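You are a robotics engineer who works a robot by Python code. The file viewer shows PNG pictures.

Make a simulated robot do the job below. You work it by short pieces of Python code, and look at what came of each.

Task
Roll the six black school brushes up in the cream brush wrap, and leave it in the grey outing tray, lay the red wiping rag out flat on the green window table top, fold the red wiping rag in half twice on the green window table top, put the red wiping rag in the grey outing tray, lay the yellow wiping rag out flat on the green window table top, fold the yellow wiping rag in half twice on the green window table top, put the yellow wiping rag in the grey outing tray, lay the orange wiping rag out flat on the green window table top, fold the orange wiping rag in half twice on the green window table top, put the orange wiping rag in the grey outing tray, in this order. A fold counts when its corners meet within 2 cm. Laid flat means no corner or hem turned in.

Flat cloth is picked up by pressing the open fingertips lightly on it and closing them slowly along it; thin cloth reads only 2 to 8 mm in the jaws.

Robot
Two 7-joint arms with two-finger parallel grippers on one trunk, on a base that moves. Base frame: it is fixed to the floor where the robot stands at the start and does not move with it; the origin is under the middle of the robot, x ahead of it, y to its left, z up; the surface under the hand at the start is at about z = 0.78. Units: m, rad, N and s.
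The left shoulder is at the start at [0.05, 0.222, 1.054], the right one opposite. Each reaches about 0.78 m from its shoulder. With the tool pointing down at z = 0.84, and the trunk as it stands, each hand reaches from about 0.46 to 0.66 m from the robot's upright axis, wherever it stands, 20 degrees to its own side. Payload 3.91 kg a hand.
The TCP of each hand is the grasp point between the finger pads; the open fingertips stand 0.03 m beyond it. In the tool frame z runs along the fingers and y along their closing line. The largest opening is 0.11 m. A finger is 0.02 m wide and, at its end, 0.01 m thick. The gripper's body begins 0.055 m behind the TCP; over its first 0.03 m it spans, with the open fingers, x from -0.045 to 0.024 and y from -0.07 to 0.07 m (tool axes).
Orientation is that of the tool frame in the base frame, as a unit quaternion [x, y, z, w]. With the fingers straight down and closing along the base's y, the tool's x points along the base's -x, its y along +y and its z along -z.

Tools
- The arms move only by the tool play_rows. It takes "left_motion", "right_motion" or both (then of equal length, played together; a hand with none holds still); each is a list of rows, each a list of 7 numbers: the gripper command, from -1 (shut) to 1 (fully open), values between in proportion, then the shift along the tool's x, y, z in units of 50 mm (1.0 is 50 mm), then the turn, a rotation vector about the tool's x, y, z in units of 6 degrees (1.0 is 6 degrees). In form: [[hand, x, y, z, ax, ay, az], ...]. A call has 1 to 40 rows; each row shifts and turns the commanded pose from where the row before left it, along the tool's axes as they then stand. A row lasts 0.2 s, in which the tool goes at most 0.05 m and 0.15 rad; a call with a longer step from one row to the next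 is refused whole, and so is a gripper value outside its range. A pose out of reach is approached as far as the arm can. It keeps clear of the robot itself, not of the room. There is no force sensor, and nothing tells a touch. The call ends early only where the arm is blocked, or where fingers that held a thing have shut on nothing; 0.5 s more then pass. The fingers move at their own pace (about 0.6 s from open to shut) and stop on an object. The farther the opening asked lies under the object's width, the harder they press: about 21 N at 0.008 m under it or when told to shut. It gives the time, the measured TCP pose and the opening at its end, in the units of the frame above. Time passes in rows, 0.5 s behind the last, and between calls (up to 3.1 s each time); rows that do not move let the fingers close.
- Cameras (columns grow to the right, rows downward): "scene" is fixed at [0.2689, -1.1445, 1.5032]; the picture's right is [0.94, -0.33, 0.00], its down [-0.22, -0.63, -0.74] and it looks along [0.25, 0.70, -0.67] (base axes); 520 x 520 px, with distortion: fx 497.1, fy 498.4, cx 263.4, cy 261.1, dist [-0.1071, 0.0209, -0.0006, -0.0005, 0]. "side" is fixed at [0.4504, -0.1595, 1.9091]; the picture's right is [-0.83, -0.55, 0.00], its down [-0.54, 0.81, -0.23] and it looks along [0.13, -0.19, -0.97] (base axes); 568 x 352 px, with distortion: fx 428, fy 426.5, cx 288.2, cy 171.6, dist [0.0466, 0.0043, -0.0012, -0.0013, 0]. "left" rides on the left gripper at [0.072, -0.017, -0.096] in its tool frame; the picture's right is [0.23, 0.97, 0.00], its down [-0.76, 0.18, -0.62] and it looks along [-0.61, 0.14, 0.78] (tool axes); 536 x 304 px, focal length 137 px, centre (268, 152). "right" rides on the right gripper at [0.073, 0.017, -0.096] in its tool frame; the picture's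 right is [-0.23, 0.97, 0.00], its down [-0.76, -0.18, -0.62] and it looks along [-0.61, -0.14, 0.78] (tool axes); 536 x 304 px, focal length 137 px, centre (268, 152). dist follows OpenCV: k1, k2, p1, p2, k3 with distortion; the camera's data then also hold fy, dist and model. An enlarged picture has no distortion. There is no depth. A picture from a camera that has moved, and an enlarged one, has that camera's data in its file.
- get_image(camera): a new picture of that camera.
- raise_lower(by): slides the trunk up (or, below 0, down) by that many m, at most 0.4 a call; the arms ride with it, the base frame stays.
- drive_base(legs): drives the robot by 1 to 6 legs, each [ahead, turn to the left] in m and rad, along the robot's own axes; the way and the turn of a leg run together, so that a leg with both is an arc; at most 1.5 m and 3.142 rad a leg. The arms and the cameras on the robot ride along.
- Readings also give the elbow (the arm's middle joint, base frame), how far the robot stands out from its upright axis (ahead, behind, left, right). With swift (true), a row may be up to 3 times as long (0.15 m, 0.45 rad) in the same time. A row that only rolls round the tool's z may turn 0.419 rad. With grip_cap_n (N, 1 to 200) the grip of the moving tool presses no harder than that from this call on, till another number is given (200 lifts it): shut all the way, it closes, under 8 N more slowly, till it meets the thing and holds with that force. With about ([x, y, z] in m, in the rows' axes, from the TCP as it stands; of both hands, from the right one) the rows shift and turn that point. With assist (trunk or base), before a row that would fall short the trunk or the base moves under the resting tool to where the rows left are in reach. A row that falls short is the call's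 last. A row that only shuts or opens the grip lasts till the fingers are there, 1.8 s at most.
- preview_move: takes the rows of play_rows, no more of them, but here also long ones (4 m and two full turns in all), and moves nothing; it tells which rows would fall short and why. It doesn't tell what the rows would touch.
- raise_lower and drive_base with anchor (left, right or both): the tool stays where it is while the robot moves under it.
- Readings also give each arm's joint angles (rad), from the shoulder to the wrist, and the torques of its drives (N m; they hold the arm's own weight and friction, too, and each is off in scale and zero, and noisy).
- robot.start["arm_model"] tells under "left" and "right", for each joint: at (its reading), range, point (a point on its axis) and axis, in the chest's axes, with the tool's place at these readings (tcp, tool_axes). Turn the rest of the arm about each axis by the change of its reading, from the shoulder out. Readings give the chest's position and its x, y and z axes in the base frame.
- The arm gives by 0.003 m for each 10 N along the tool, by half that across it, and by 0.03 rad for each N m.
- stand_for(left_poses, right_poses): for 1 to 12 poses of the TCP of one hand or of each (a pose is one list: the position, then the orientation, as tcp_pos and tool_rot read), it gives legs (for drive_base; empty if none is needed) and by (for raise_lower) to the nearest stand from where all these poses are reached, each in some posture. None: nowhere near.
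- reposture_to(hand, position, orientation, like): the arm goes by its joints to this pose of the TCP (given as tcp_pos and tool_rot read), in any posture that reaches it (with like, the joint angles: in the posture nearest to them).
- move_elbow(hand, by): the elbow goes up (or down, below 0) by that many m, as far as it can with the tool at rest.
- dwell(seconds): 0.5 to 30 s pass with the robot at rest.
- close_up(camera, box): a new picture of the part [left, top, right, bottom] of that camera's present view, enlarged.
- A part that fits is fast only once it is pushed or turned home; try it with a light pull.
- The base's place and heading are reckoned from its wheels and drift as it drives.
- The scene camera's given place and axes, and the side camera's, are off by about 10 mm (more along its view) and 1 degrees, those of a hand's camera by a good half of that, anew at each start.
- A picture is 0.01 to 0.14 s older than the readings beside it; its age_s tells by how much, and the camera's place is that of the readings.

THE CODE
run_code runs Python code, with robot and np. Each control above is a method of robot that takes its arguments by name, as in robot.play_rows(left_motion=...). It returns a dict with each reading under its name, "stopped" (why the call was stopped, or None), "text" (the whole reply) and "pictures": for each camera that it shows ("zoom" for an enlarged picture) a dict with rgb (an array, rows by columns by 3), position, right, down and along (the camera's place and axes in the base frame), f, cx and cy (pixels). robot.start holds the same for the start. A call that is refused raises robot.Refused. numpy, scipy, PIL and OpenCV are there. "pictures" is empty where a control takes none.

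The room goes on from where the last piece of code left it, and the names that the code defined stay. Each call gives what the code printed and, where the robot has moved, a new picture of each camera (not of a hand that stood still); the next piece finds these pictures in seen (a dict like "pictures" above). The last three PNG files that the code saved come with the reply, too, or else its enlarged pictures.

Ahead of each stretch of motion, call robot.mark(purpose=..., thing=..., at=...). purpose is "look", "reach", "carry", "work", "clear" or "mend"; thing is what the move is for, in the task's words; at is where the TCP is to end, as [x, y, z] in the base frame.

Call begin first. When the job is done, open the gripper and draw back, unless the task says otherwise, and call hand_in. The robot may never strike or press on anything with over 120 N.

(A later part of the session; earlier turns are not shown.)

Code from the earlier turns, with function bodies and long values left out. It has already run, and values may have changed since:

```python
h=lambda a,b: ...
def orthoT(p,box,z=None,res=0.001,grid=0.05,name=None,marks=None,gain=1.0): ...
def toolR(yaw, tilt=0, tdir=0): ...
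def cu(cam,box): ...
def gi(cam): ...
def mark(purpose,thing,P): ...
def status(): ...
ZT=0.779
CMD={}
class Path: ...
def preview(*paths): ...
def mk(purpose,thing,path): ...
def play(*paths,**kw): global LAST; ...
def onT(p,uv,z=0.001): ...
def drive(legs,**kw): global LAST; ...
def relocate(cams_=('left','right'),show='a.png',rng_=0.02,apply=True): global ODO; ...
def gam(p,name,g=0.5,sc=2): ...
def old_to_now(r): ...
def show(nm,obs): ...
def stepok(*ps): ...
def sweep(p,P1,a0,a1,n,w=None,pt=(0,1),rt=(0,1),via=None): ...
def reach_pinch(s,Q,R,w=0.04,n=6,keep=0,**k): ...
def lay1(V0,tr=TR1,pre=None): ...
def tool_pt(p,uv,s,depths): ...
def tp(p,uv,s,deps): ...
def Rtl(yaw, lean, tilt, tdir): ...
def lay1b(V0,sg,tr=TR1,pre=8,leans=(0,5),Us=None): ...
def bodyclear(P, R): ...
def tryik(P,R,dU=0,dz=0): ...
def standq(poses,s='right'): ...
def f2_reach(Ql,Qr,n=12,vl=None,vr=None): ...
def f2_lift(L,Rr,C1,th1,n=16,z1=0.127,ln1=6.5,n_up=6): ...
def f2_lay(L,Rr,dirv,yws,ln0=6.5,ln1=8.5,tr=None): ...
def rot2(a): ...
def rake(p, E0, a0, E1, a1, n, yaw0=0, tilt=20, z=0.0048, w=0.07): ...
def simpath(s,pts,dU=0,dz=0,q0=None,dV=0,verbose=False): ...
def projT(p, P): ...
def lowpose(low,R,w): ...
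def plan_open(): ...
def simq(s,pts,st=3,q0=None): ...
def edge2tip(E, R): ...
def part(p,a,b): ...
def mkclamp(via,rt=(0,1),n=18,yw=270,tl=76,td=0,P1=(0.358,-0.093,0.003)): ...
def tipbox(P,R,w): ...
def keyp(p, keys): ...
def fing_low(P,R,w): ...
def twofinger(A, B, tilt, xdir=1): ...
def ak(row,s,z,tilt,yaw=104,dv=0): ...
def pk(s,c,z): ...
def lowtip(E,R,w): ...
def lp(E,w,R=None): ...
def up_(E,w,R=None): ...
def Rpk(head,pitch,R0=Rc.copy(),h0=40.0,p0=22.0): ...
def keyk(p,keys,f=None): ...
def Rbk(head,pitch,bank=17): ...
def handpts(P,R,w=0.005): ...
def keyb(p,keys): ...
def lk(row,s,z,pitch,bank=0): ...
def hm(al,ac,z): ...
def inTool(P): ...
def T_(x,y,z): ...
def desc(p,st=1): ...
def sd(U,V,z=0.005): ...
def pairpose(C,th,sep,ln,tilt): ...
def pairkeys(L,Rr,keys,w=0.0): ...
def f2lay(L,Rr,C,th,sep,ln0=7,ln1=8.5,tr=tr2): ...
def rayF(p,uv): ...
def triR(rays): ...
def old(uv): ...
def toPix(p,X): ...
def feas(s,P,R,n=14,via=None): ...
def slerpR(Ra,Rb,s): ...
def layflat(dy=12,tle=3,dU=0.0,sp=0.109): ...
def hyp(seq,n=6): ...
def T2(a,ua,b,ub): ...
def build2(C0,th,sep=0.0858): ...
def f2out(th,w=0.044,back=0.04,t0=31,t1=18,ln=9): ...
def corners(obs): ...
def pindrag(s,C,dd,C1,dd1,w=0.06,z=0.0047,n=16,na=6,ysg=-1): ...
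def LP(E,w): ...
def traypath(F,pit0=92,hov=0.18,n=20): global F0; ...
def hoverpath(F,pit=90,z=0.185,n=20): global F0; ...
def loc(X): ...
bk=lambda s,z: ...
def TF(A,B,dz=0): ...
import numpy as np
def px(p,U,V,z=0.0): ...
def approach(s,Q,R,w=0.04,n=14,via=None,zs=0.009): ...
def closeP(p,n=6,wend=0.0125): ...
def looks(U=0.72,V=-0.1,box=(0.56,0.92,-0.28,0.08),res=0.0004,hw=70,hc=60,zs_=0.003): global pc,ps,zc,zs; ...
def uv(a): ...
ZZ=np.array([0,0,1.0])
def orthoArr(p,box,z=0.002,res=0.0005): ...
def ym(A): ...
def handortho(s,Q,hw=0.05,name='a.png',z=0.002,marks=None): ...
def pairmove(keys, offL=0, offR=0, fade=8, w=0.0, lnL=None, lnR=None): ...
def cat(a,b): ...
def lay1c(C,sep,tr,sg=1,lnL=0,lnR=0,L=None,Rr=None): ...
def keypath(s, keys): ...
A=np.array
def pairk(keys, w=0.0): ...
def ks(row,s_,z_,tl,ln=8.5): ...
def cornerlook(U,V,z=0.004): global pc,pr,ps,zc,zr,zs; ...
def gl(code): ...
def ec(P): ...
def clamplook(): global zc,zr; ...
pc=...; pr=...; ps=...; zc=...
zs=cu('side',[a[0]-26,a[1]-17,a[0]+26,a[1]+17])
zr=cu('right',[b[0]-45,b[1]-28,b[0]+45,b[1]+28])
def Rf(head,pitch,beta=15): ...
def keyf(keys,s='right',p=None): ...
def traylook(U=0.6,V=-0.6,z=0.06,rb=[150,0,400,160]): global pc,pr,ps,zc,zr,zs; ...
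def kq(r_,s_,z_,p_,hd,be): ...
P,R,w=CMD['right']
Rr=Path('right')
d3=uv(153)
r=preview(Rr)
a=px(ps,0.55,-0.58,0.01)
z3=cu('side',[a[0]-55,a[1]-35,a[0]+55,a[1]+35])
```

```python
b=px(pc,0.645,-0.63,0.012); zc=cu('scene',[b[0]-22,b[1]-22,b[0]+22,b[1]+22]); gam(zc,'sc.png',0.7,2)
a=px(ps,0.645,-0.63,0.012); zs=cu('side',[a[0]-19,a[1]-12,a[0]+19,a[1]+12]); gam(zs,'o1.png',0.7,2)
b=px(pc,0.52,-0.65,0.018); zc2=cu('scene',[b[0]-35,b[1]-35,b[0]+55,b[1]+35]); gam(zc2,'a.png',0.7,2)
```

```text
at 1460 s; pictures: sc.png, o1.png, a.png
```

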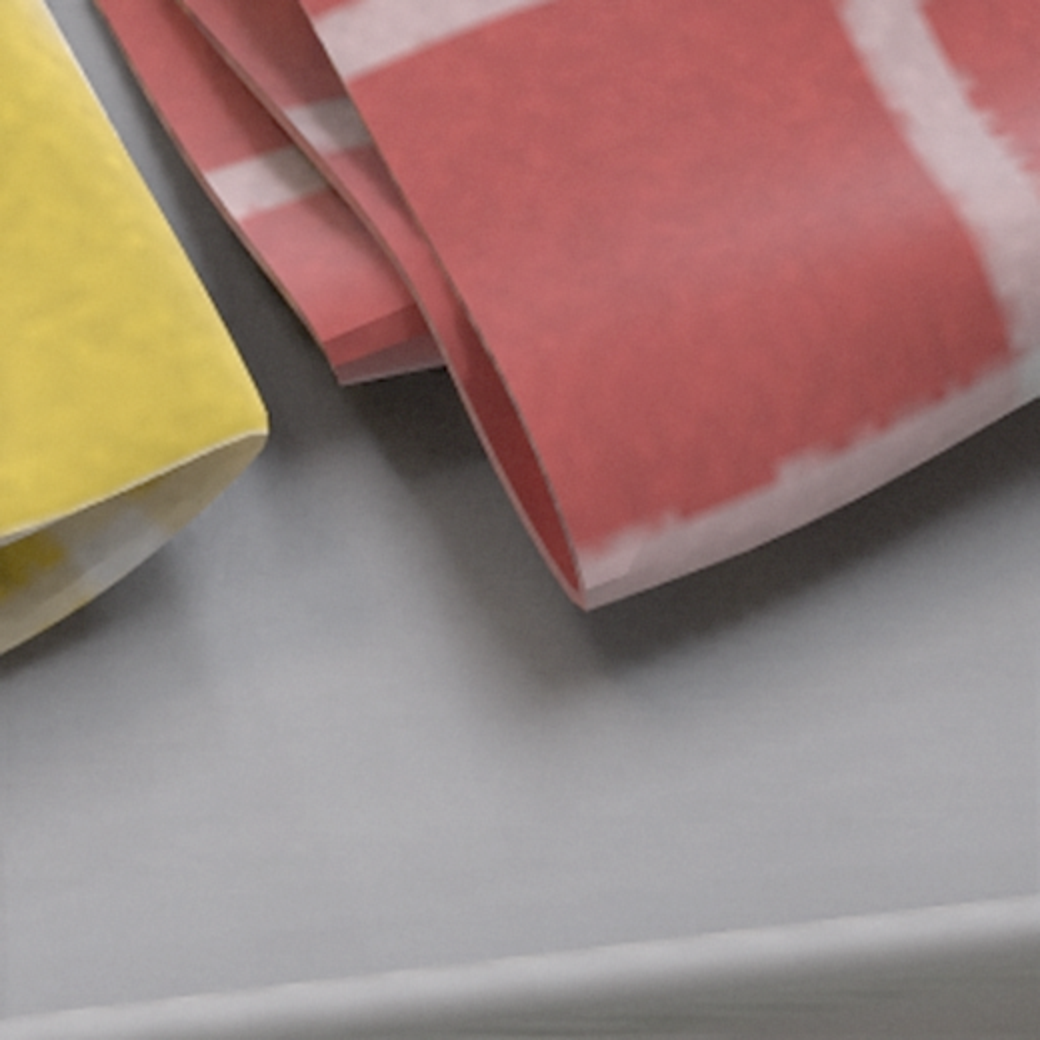

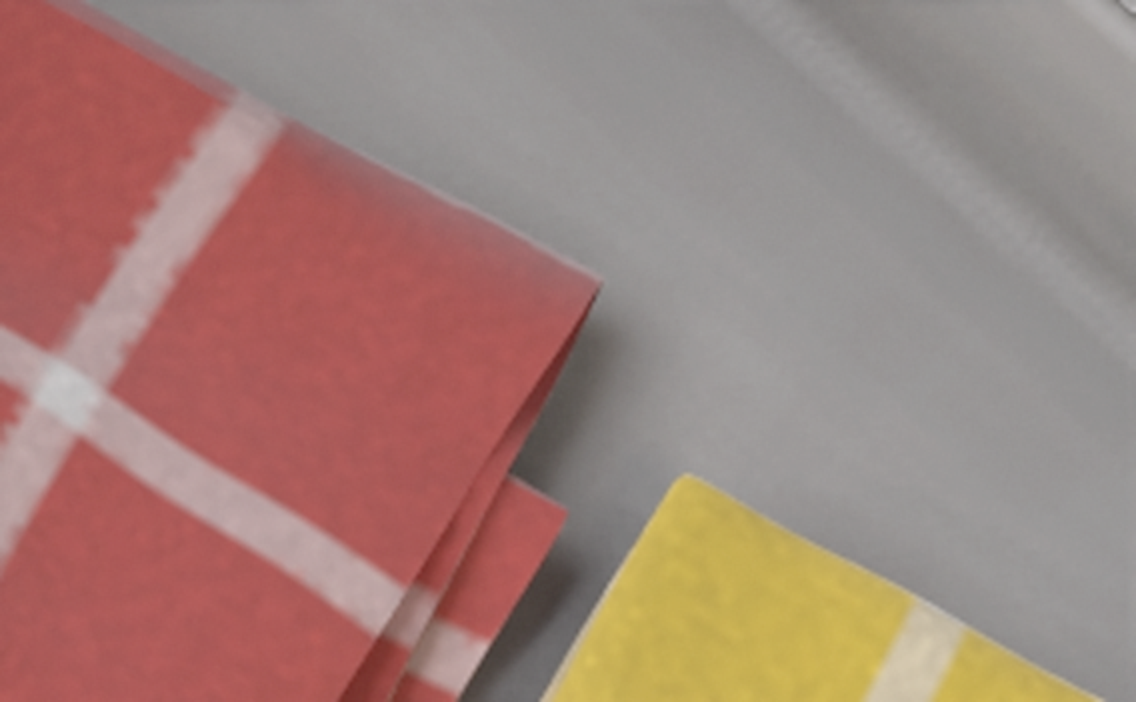

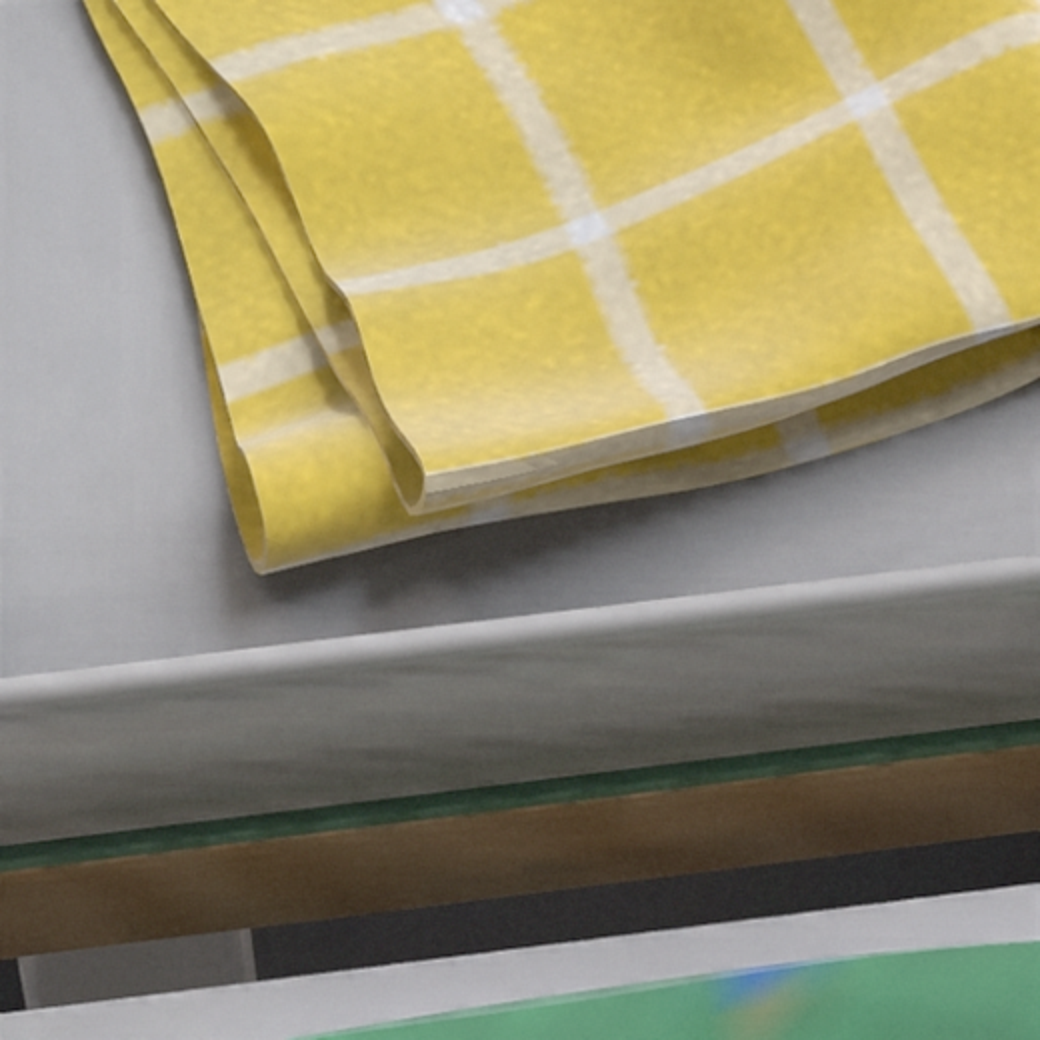

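```python
a=T2(zs,(602,284),zc,(585,603)); b=T2(zs,(567,513),zc,(339,380)); print(a,b,np.linalg.norm(a[0]-b[0]))
print(T2(zs,(686,474),zc,(267,425)))
```

```text
(array([ 0.6486, -0.6367,  0.0124]), 0.1) (array([ 0.6349, -0.6171,  0.0118]), 0.3) 0.023920911353876143
(array([ 0.6284, -0.6245,  0.0193]), 0.0)
at 1460 s; pictures: none, as the robot has not moved
```

```python
mark('reach','yellow wiping rag',A([0.579,-0.549,0.119]))
drive([[0.118,0]]); relocate(); status()
```

```text
chest [ 0.1574 -0.207   1.053 ] heading 0.3 None
points 172 inliers 166 ODO [ 0.0046  0.0048 -0.014 ] -> [ 0.0044  0.0072 -0.017 ]
left tcp [0.5173 0.02   0.9299] tip [0.5195 0.0165 0.9002] z [ 0.07 -0.12 -0.99] yaw 124.7 w 0.0406 q [ 2.14  1.11 -1.98  2.18  1.84 -1.38  0.04] tq [7.74, -2.46, 4.99, -1.32, -0.25, 0.19, -0.09] elb z 1.127
right tcp [ 0.5648 -0.534   0.9209] tip [ 0.5773 -0.5481  0.8976] z [ 0.42 -0.47 -0.78] yaw 51.6 w 0.0257 q [ 1.85  1.17 -1.82  2.29 -2.12  1.75  0.12] tq [8.67, -1.14, 5.41, -0.06, -0.69, 0.09, 0.11] elb z 1.085
t 1461.1 stopped None chest [ 0.1567 -0.2047  1.053 ]
at 1461 s; pictures: scene, right, left, side, a.png
```

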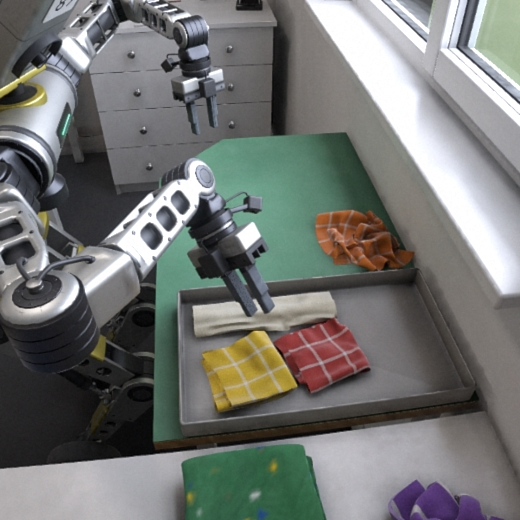

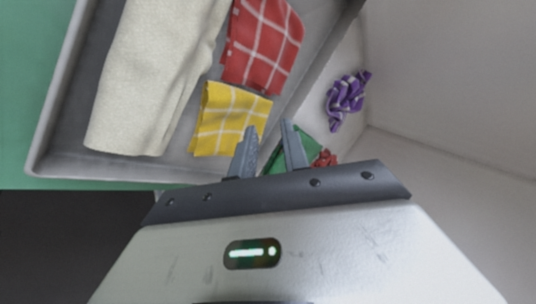

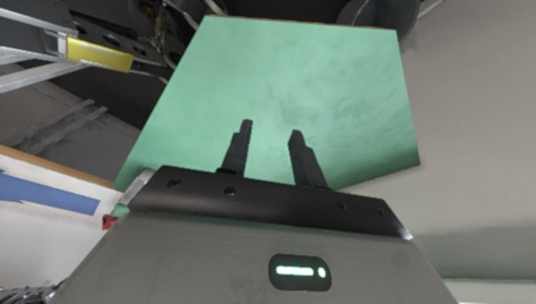

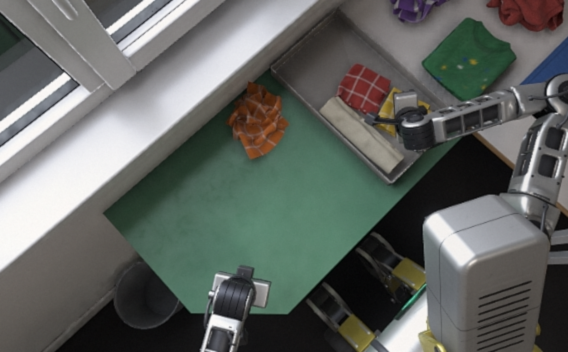

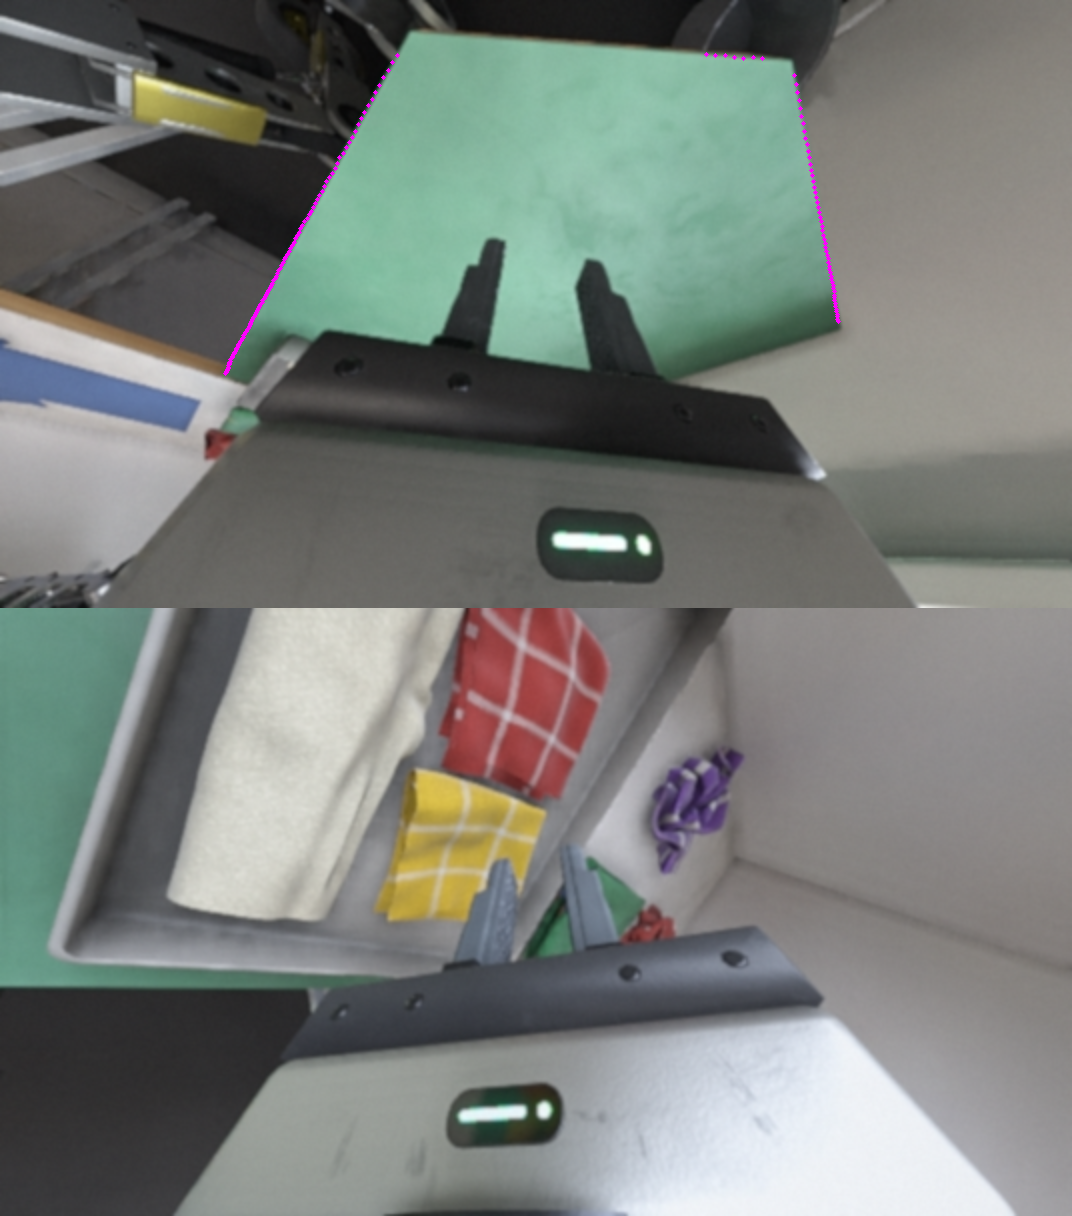

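```python
def tf(Bc,dist,dz,hd,yawsg=1):
    # Bc: centre of low finger tip; other finger is 'dist' away along heading hd and dz higher
    Ac=Bc+uv(hd)*dist+ZZ*dz; L_=np.hypot(dist,dz); t=np.degrees(np.arctan2(dz,dist))
    return (Ac+Bc)/2, toolR(hd+90*yawsg,t,hd), L_-0.012
Bc=A([0.5075,-0.634,0.0075]); hd=12
P,R,w=tf(Bc,0.045,0.007,hd); print(P,w)
Rr=Path('right').to(P+ZZ*0.032,R,w,n=10,via=[A([0.545,-0.61,0.085])]); print(stepok(Rr)); r=preview(Rr)
def winglook(U,V,z=0.012):
    global zc,zr,zs,pc,pr,ps
    pc=gi('scene'); b=px(pc,U,V,z); zc=cu('scene',[b[0]-35,b[1]-35,b[0]+35,b[1]+35]); gam(zc,'sc.png',0.7,2)
    pr=gi('right'); b=px(pr,U,V,z); zr=cu('right',[b[0]-55,b[1]-35,b[0]+55,b[1]+35]); gam(zr,'r.png',0.7,2)
if 'short' not in r['text']:
    mk('reach','yellow wiping rag',Rr); print(play(Rr)); winglook(0.525,-0.64)
    orthoT(zr,(0.48,0.58,-0.68,-0.58),z=ZT+0.015,res=0.00015,grid=0.01,name='o1.png')
```

```text
[ 0.5295 -0.6293  0.011 ] 0.033541190146942804
max step 0.099 0.016
True
10 rows: every row is in reach
right tip [ 0.5302 -0.6293  0.0429] err mm [ 0.7  0.  -0.1] rot err [-0.1 -0.   0.2] w 0.0347 q [ 1.77  1.59 -1.82  1.97 -1.62  1.38 -1.4 ] tq [6.41, -1.88, 6.67, 0.77]
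True
at 1464 s; pictures: scene, right, side, sc.png, r.png, o1.png
```

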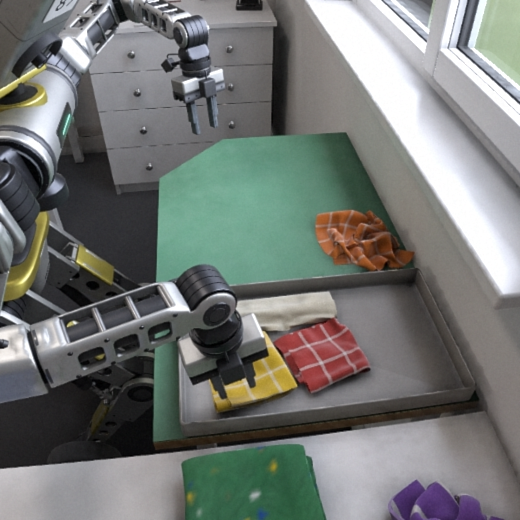

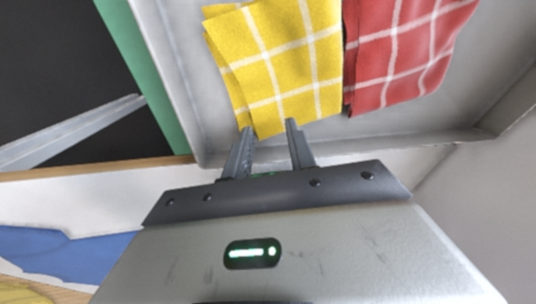

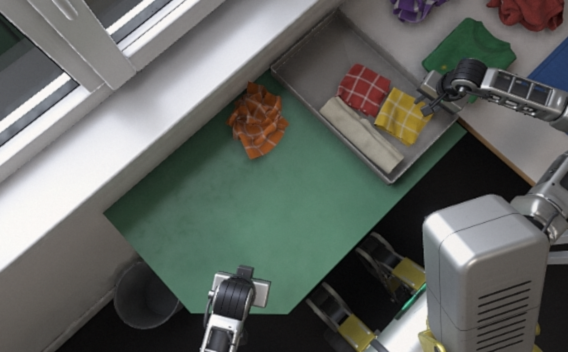

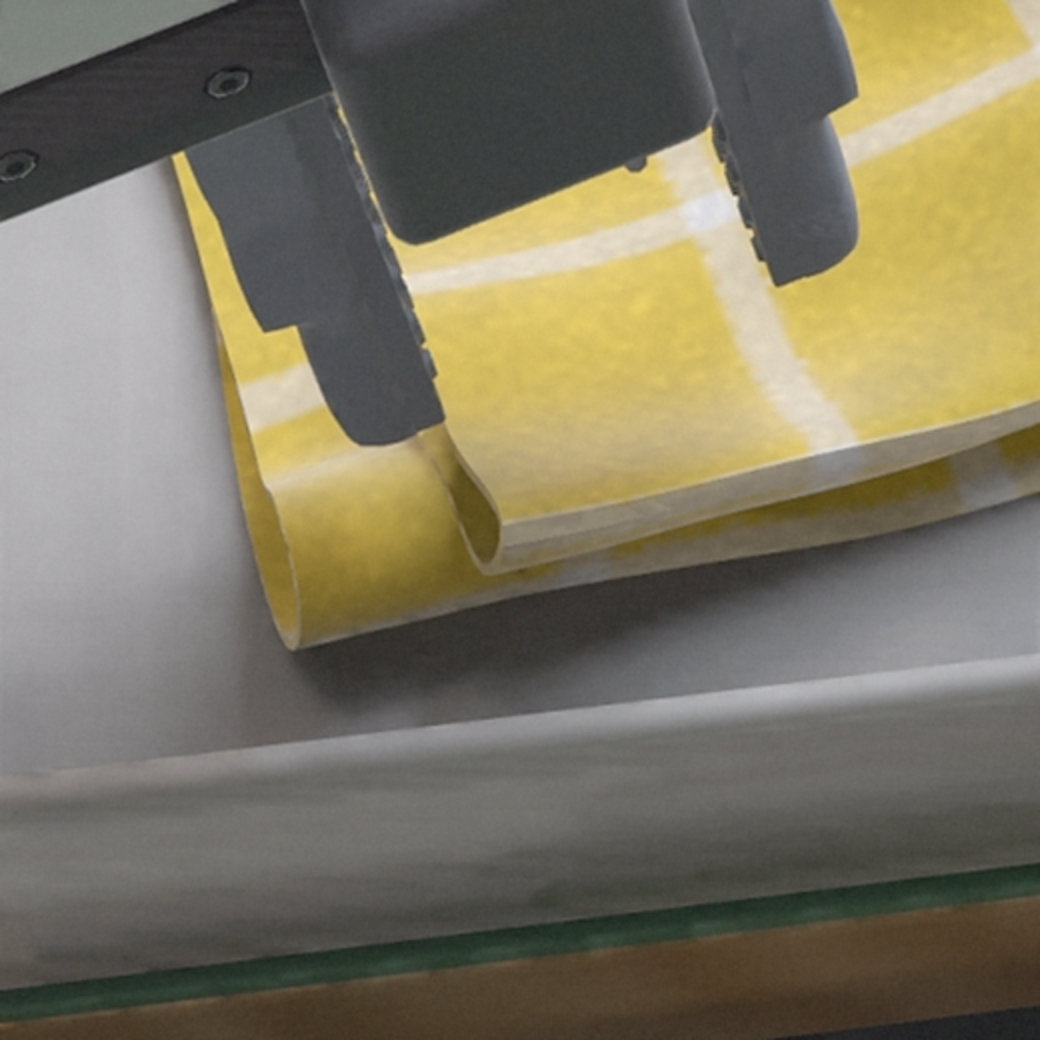

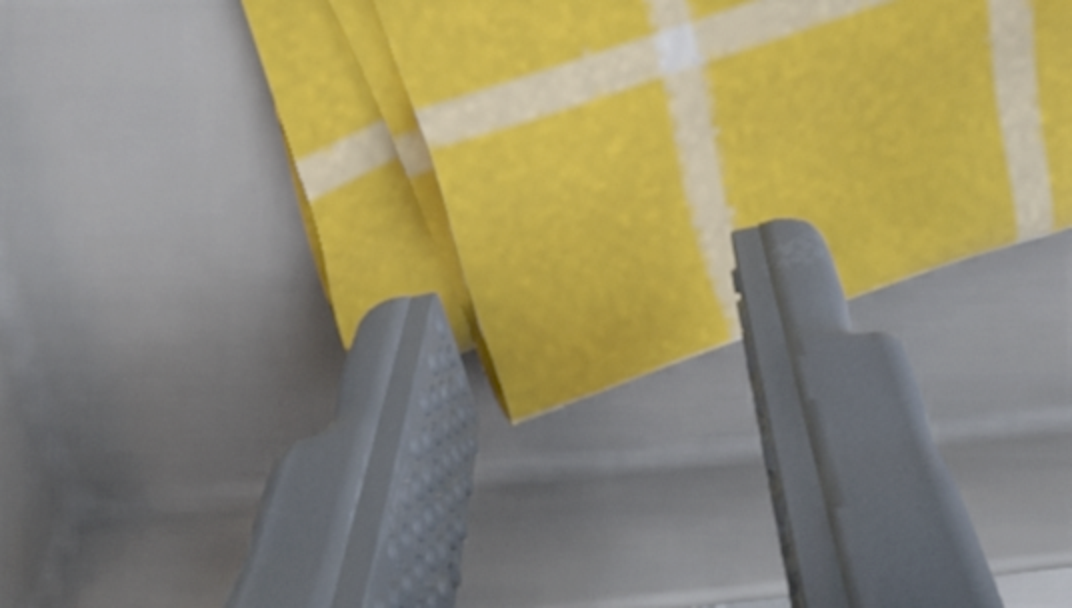

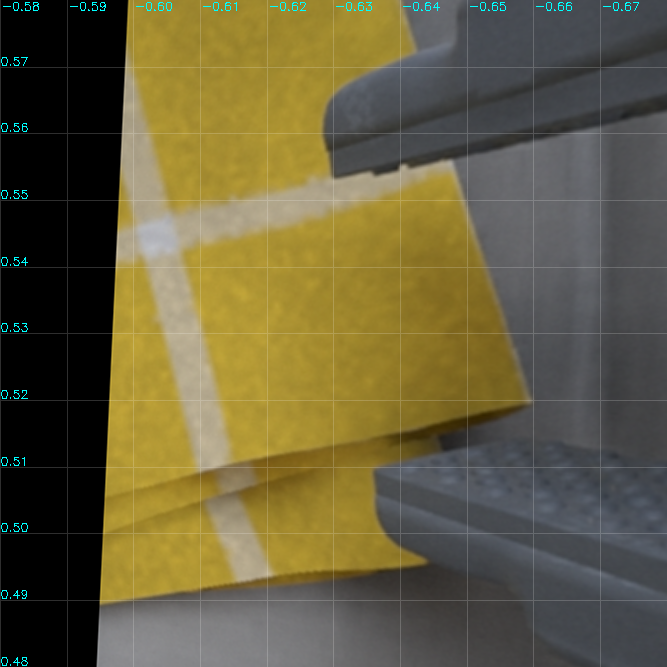

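```python
print('top end',T2(zc,(503,522),zr,(513,423)), onT(zr,h(513,423),0.029), onT(zc,h(503,522),0.029))
print('cross',T2(zc,(707,210),zr,(677,47)))
print('bottom stripe',T2(zc,(247,410),zr,(303,180)), onT(zr,h(303,180),0.010),onT(zc,h(247,410),0.010))
P_,R_,w_=CMD['right']
for sg in (1,-1):
    X=P_+sg*R_[:,1]*(0.0347/2+0.001)-R_[:,0]*0.01; print(np.round(X,4), np.round(np.array(projT(zc,X))*2))
print(onT(zc,h(444,420),0.040),onT(zc,h(777,286),0.046))
```

```text
top end (array([ 0.5208, -0.6502,  0.0295]), 2.0) [ 0.5188 -0.6506  0.029 ] [ 0.5228 -0.6498  0.029 ]
cross (array([ 0.5469, -0.6043,  0.0108]), 1.6)
bottom stripe (array([ 0.4946, -0.6205,  0.0082]), 2.0) [ 0.4928 -0.6198  0.01  ] [ 0.4967 -0.6219  0.01  ]
[ 0.5493 -0.6353  0.0458] [740. 285.]
[ 0.5139 -0.6429  0.0402] [407. 415.]
[ 0.5176 -0.6438  0.04  ] [ 0.5531 -0.6361  0.046 ]
at 1464 s; pictures: none, as the robot has not moved
```

```python
Bc=A([0.5010,-0.634,0.0068]); Rr=Path('right')
P,R,w=tf(Bc,0.046,0.0075,hd)
for z_ in (0.022,0.012,0.005,0.0,0.0): Rr.add(P+ZZ*z_,R,w)
for ds in (0.0425,0.039,0.0355,0.0355):
    P,R,w=tf(Bc,ds,0.0075,hd); Rr.add(P,R,w)
r=preview(Rr)
if 'short' not in r['text']:
    mk('mend','yellow wiping rag',Rr); print(play(Rr)); winglook(0.525,-0.64)
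```

```text
9 rows: every row is in reach
right tip [ 0.5196 -0.6301  0.0123] err mm [1.2 0.3 1.7] rot err [-0.1 -0.2  0. ] w 0.0236 q [ 1.7   1.66 -1.86  2.02 -1.69  1.23 -1.4 ] tq [3.75, -0.61, 4.99, 1.06]
True
at 1466 s; pictures: scene, right, side, sc.png, r.png
```

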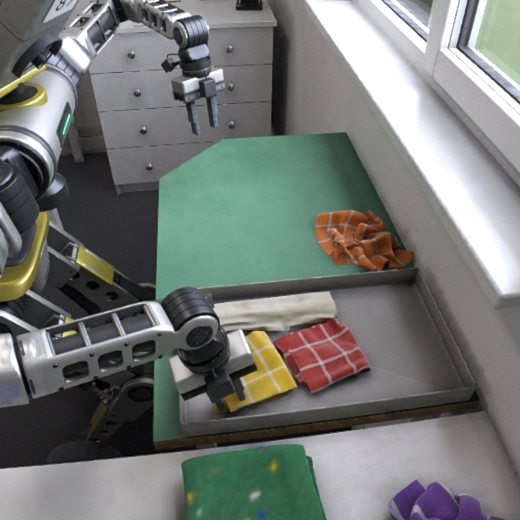

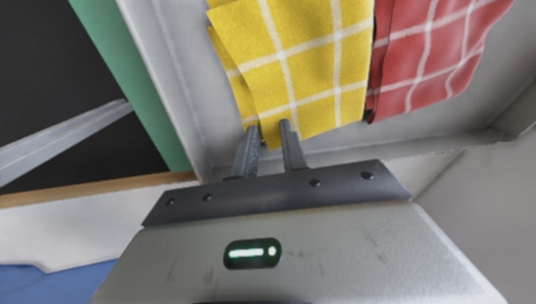

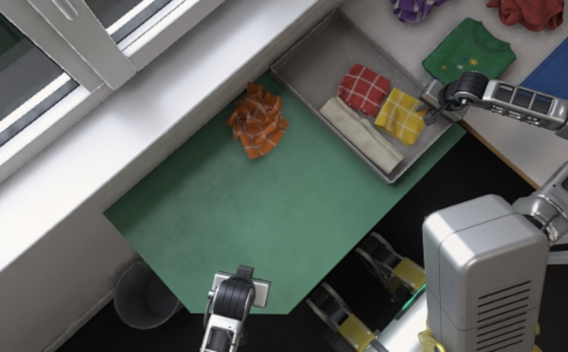

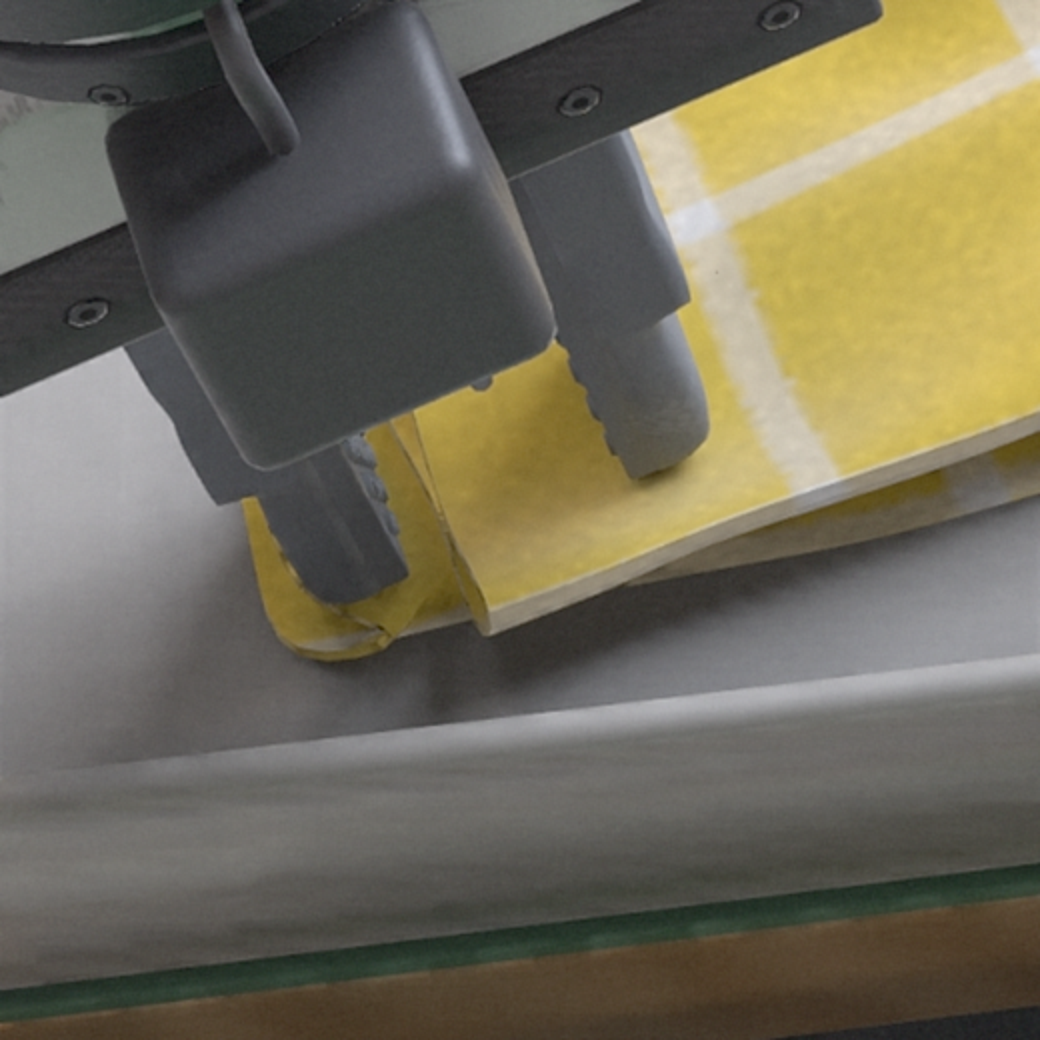

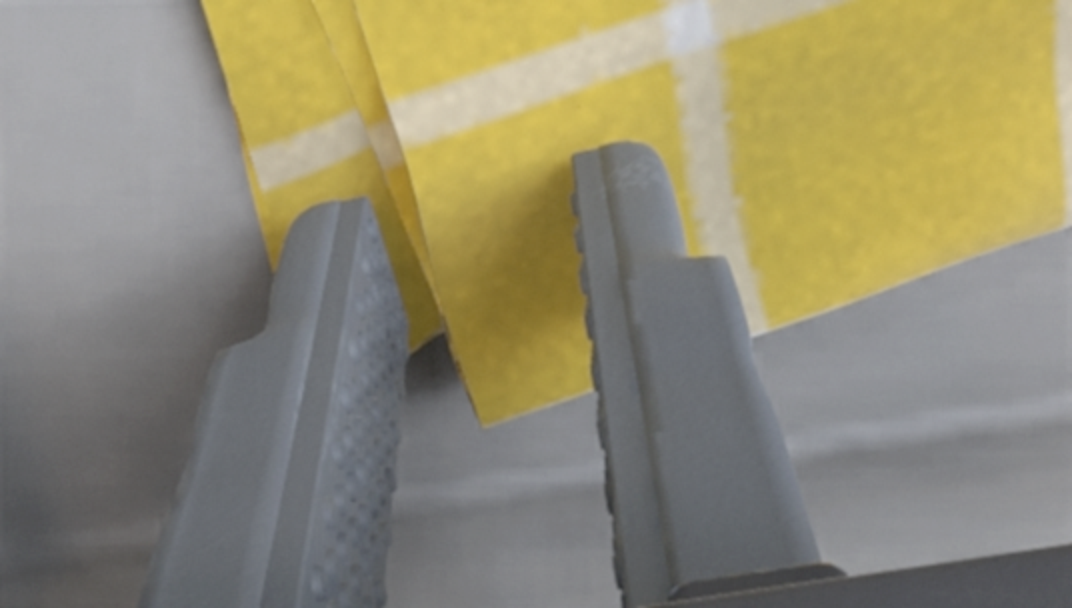

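```python
Rr=Path('right')
for ds,dz in [(0.0355,0.0055),(0.0355,0.0035),(0.0355,0.0033),(0.0322,0.003),(0.029,0.0028),(0.0258,0.0026),(0.0258,0.0026)]:
    P,R,w=tf(Bc,ds,dz,hd); Rr.add(P,R,w)
r=preview(Rr)
if 'short' not in r['text']:
    mk('mend','yellow wiping rag',Rr); print(play(Rr)); winglook(0.525,-0.64)
```

```text
7 rows: every row is in reach
right tip [ 0.5145 -0.6311  0.0093] err mm [0.9 0.3 1.2] rot err [-0.2  0.   0.2] w 0.0136 q [ 1.69  1.59 -1.85  1.97 -1.66  1.33 -1.39] tq [4.19, -0.17, 5.11, 1.02]
True
at 1467 s; pictures: scene, right, side, sc.png, r.png
```

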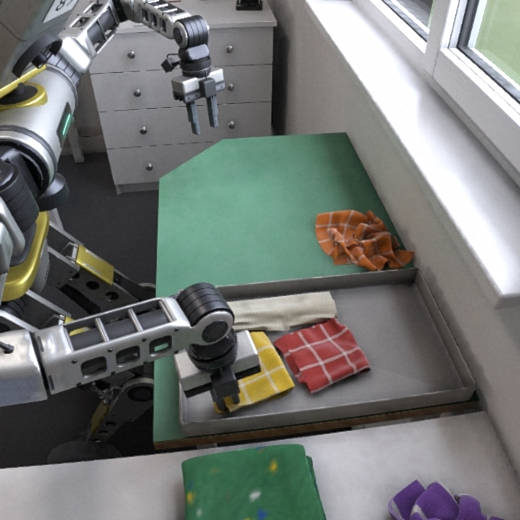

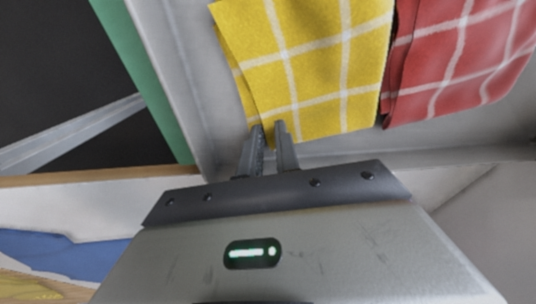

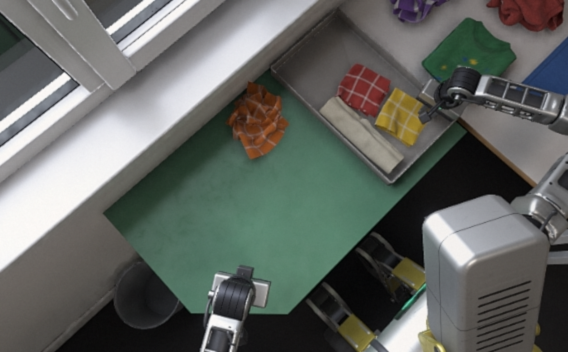

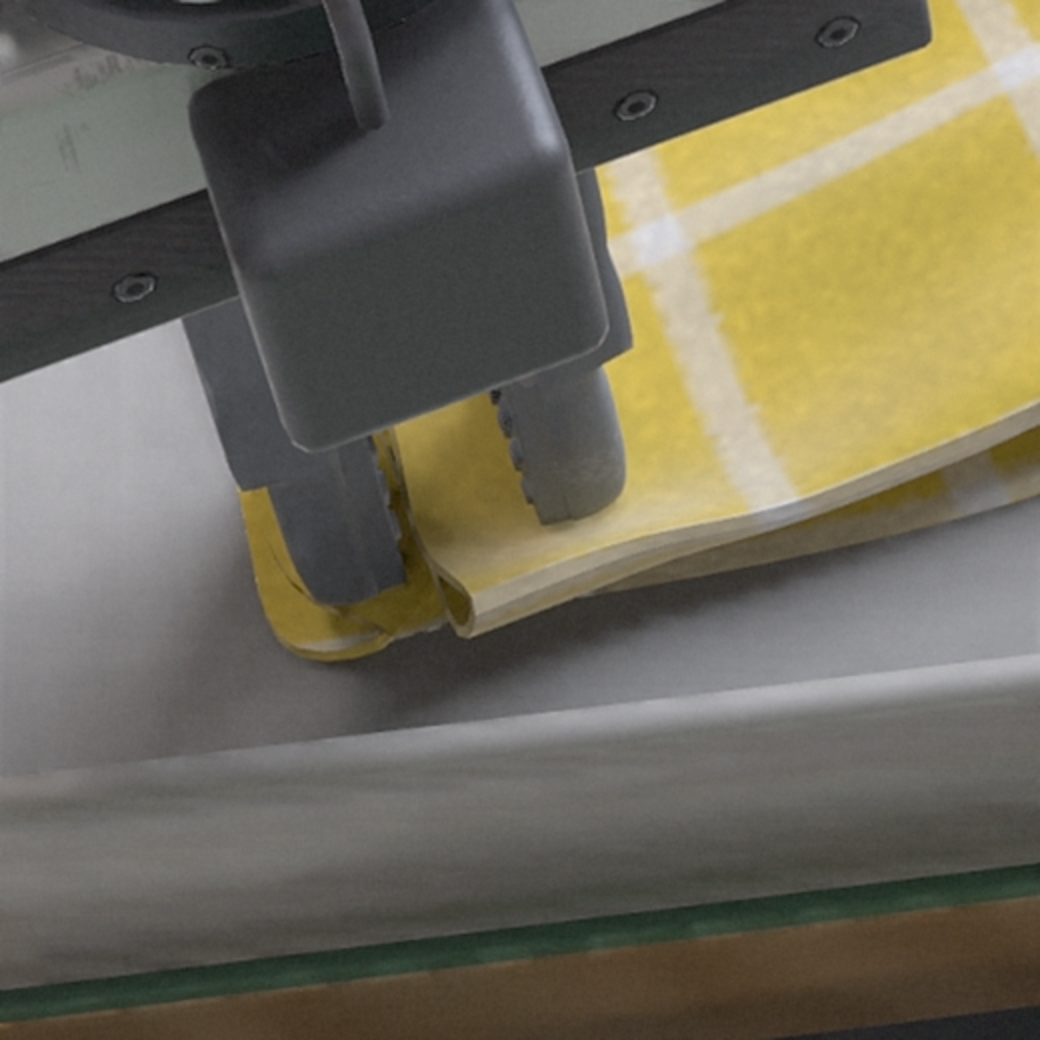

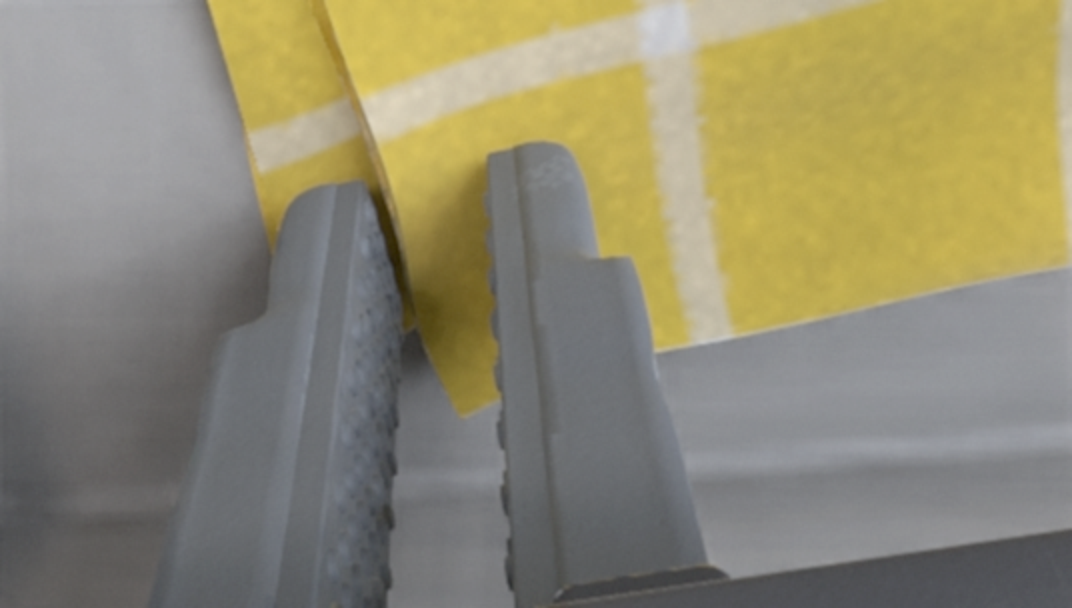

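```python
P,R,w=CMD['right']; Rr=Path('right')
for dU_,z_ in [(-0.0007,0.006),(-0.002,0.018),(-0.001,0.032),(0.006,0.046),(0.018,0.056),(0.03,0.06)]: Rr.add(P+A([dU_,0.004*z_/0.06,z_]),R,w)
mk('clear','yellow wiping rag',Rr); print(play(Rr))
pc=gi('scene'); b=px(pc,0.51,-0.645,0.012); zc=cu('scene',[b[0]-25,b[1]-25,b[0]+25,b[1]+25]); gam(zc,'sc.png',0.7,2)
ps=gi('side'); a=px(ps,0.55,-0.59,0.012); zs=cu('side',[a[0]-55,a[1]-35,a[0]+55,a[1]+35]); gam(zs,'o1.png',0.7,2)
pr=gi('right'); b=px(pr,0.51,-0.645,0.012); zr=cu('right',[b[0]-35,b[1]-22,b[0]+35,b[1]+22]); gam(zr,'r.png',0.7,2)
```

```text
right tip [ 0.5442 -0.6267  0.0686] err mm [0.6 0.6 0.5] rot err [-0.2  0.   0.2] w 0.0139 q [ 1.75  1.5  -1.72  1.89 -1.57  1.5  -1.39] tq [7.18, -1.11, 6.63, 0.58]
True
at 1469 s; pictures: scene, right, side, sc.png, o1.png, r.png
```

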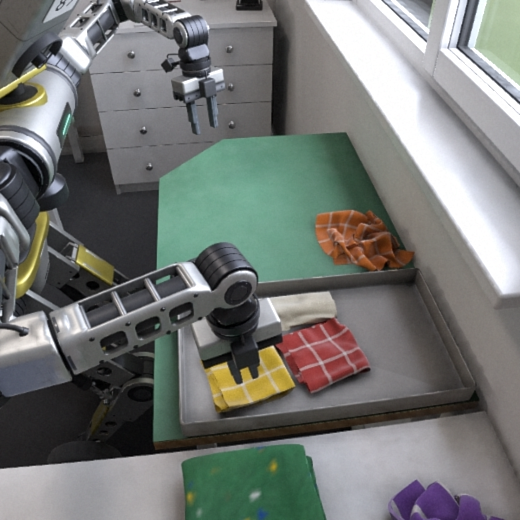

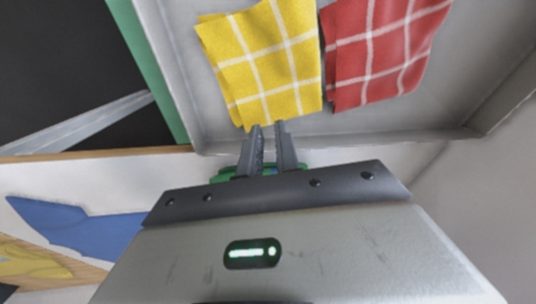

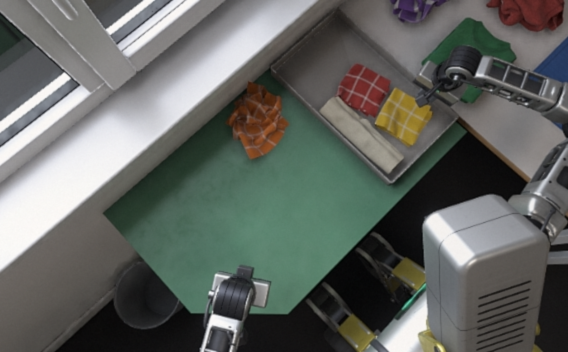

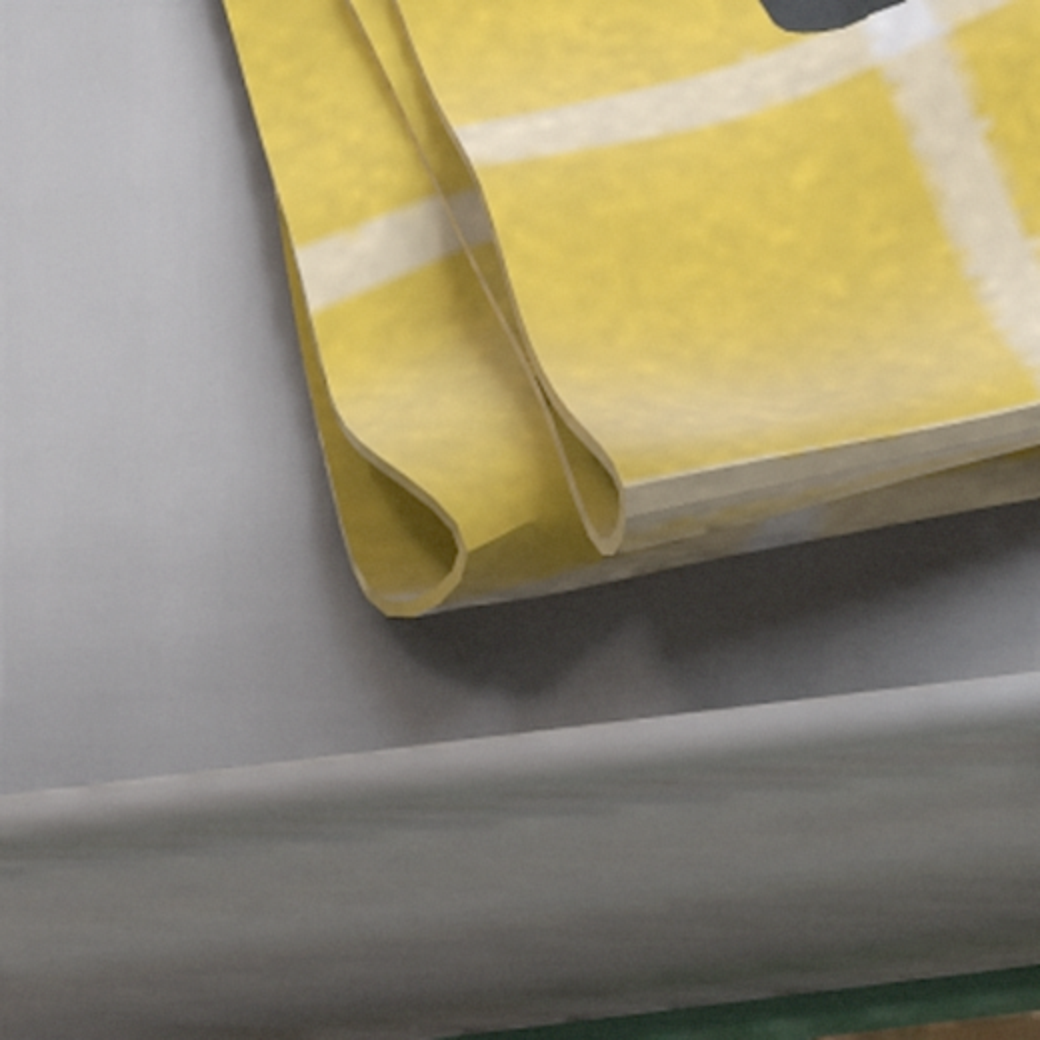

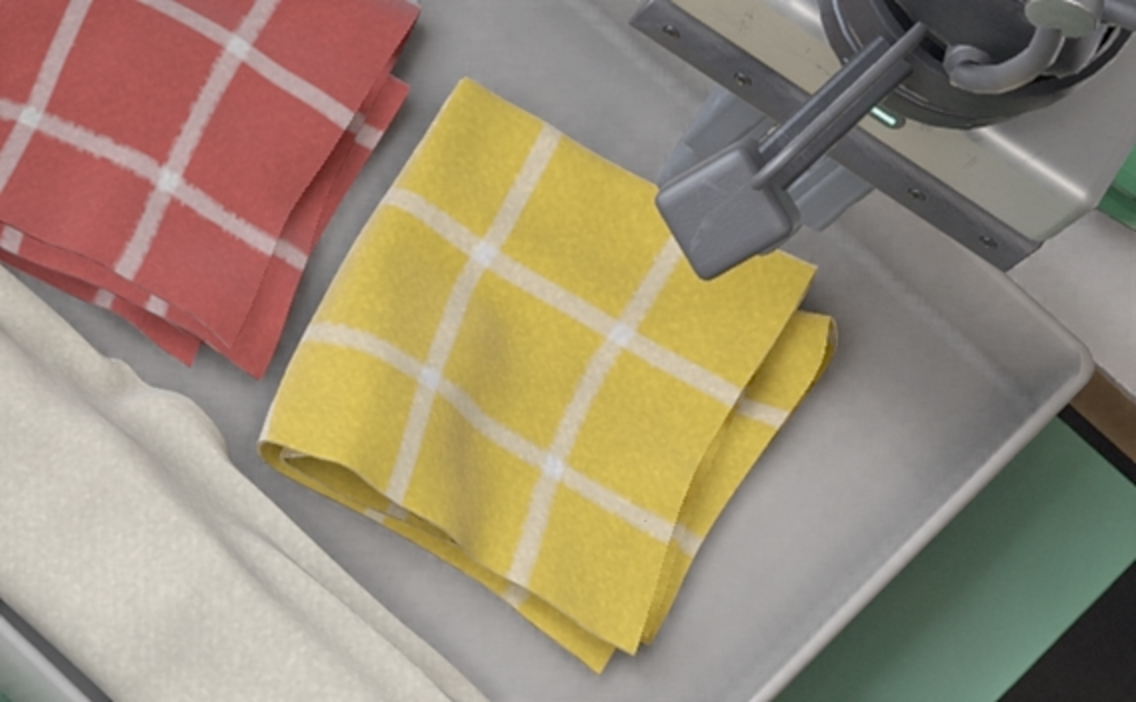

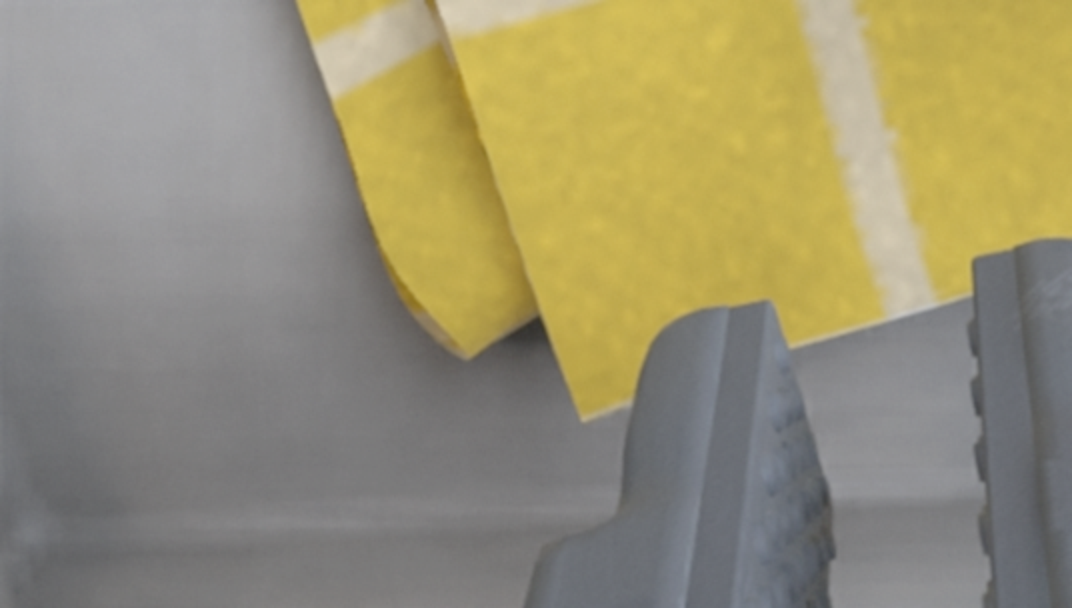

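```python
t=T2(zc,(622,488),zs,(817,268)); b1=T2(zc,(465,550),zs,(830,316)); b2=T2(zc,(385,606),zs,(837,338)); print(t,b1,b2)
print(np.linalg.norm(t[0]-b1[0]),np.linalg.norm(t[0]-b2[0]),np.linalg.norm((t[0]-b2[0])[:2]))
t2=T2(zc,(622,488),zr,(583,420)); b3=T2(zc,(465,550),zr,(467,359)); b4=T2(zc,(375,600),zr,(420,320)); print(t2,b3,b4,np.linalg.norm(t2[0]-b3[0]),np.linalg.norm(t2[0]-b4[0]))
```

```text
(array([ 0.5184, -0.6517,  0.0268]), 0.0) (array([ 0.5066, -0.6494,  0.0164]), 0.3) (array([ 0.5007, -0.6495,  0.0098]), 0.7)
0.015896225967191018 0.024640008116881735 0.01783619914667914
(array([ 0.5164, -0.6515,  0.0268]), 2.0) (array([ 0.5042, -0.6491,  0.0166]), 2.2) (array([ 0.4978, -0.6481,  0.0088]), 1.4) 0.016082288394379685 0.026105938021837062
at 1469 s; pictures: none, as the robot has not moved
```

```python
b=px(pr,0.636,-0.615,0.010); zr=cu('right',[b[0]-22,b[1]-14,b[0]+22,b[1]+14]); gam(zr,'r.png',0.6,2)
b=px(pc,0.642,-0.615,0.010); zc=cu('scene',[b[0]-16,b[1]-16,b[0]+16,b[1]+16]); gam(zc,'sc.png',0.55,2)
a=px(ps,0.68,-0.57,0.01); zs=cu('side',[a[0]-55,a[1]-40,a[0]+55,a[1]+40]); orthoT(zs,(0.59,0.77,-0.66,-0.48),z=ZT+0.012,res=0.0002,grid=0.01,name='o1.png',gain=1.5)
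```

```text
at 1469 s; pictures: r.png, sc.png, o1.png
```

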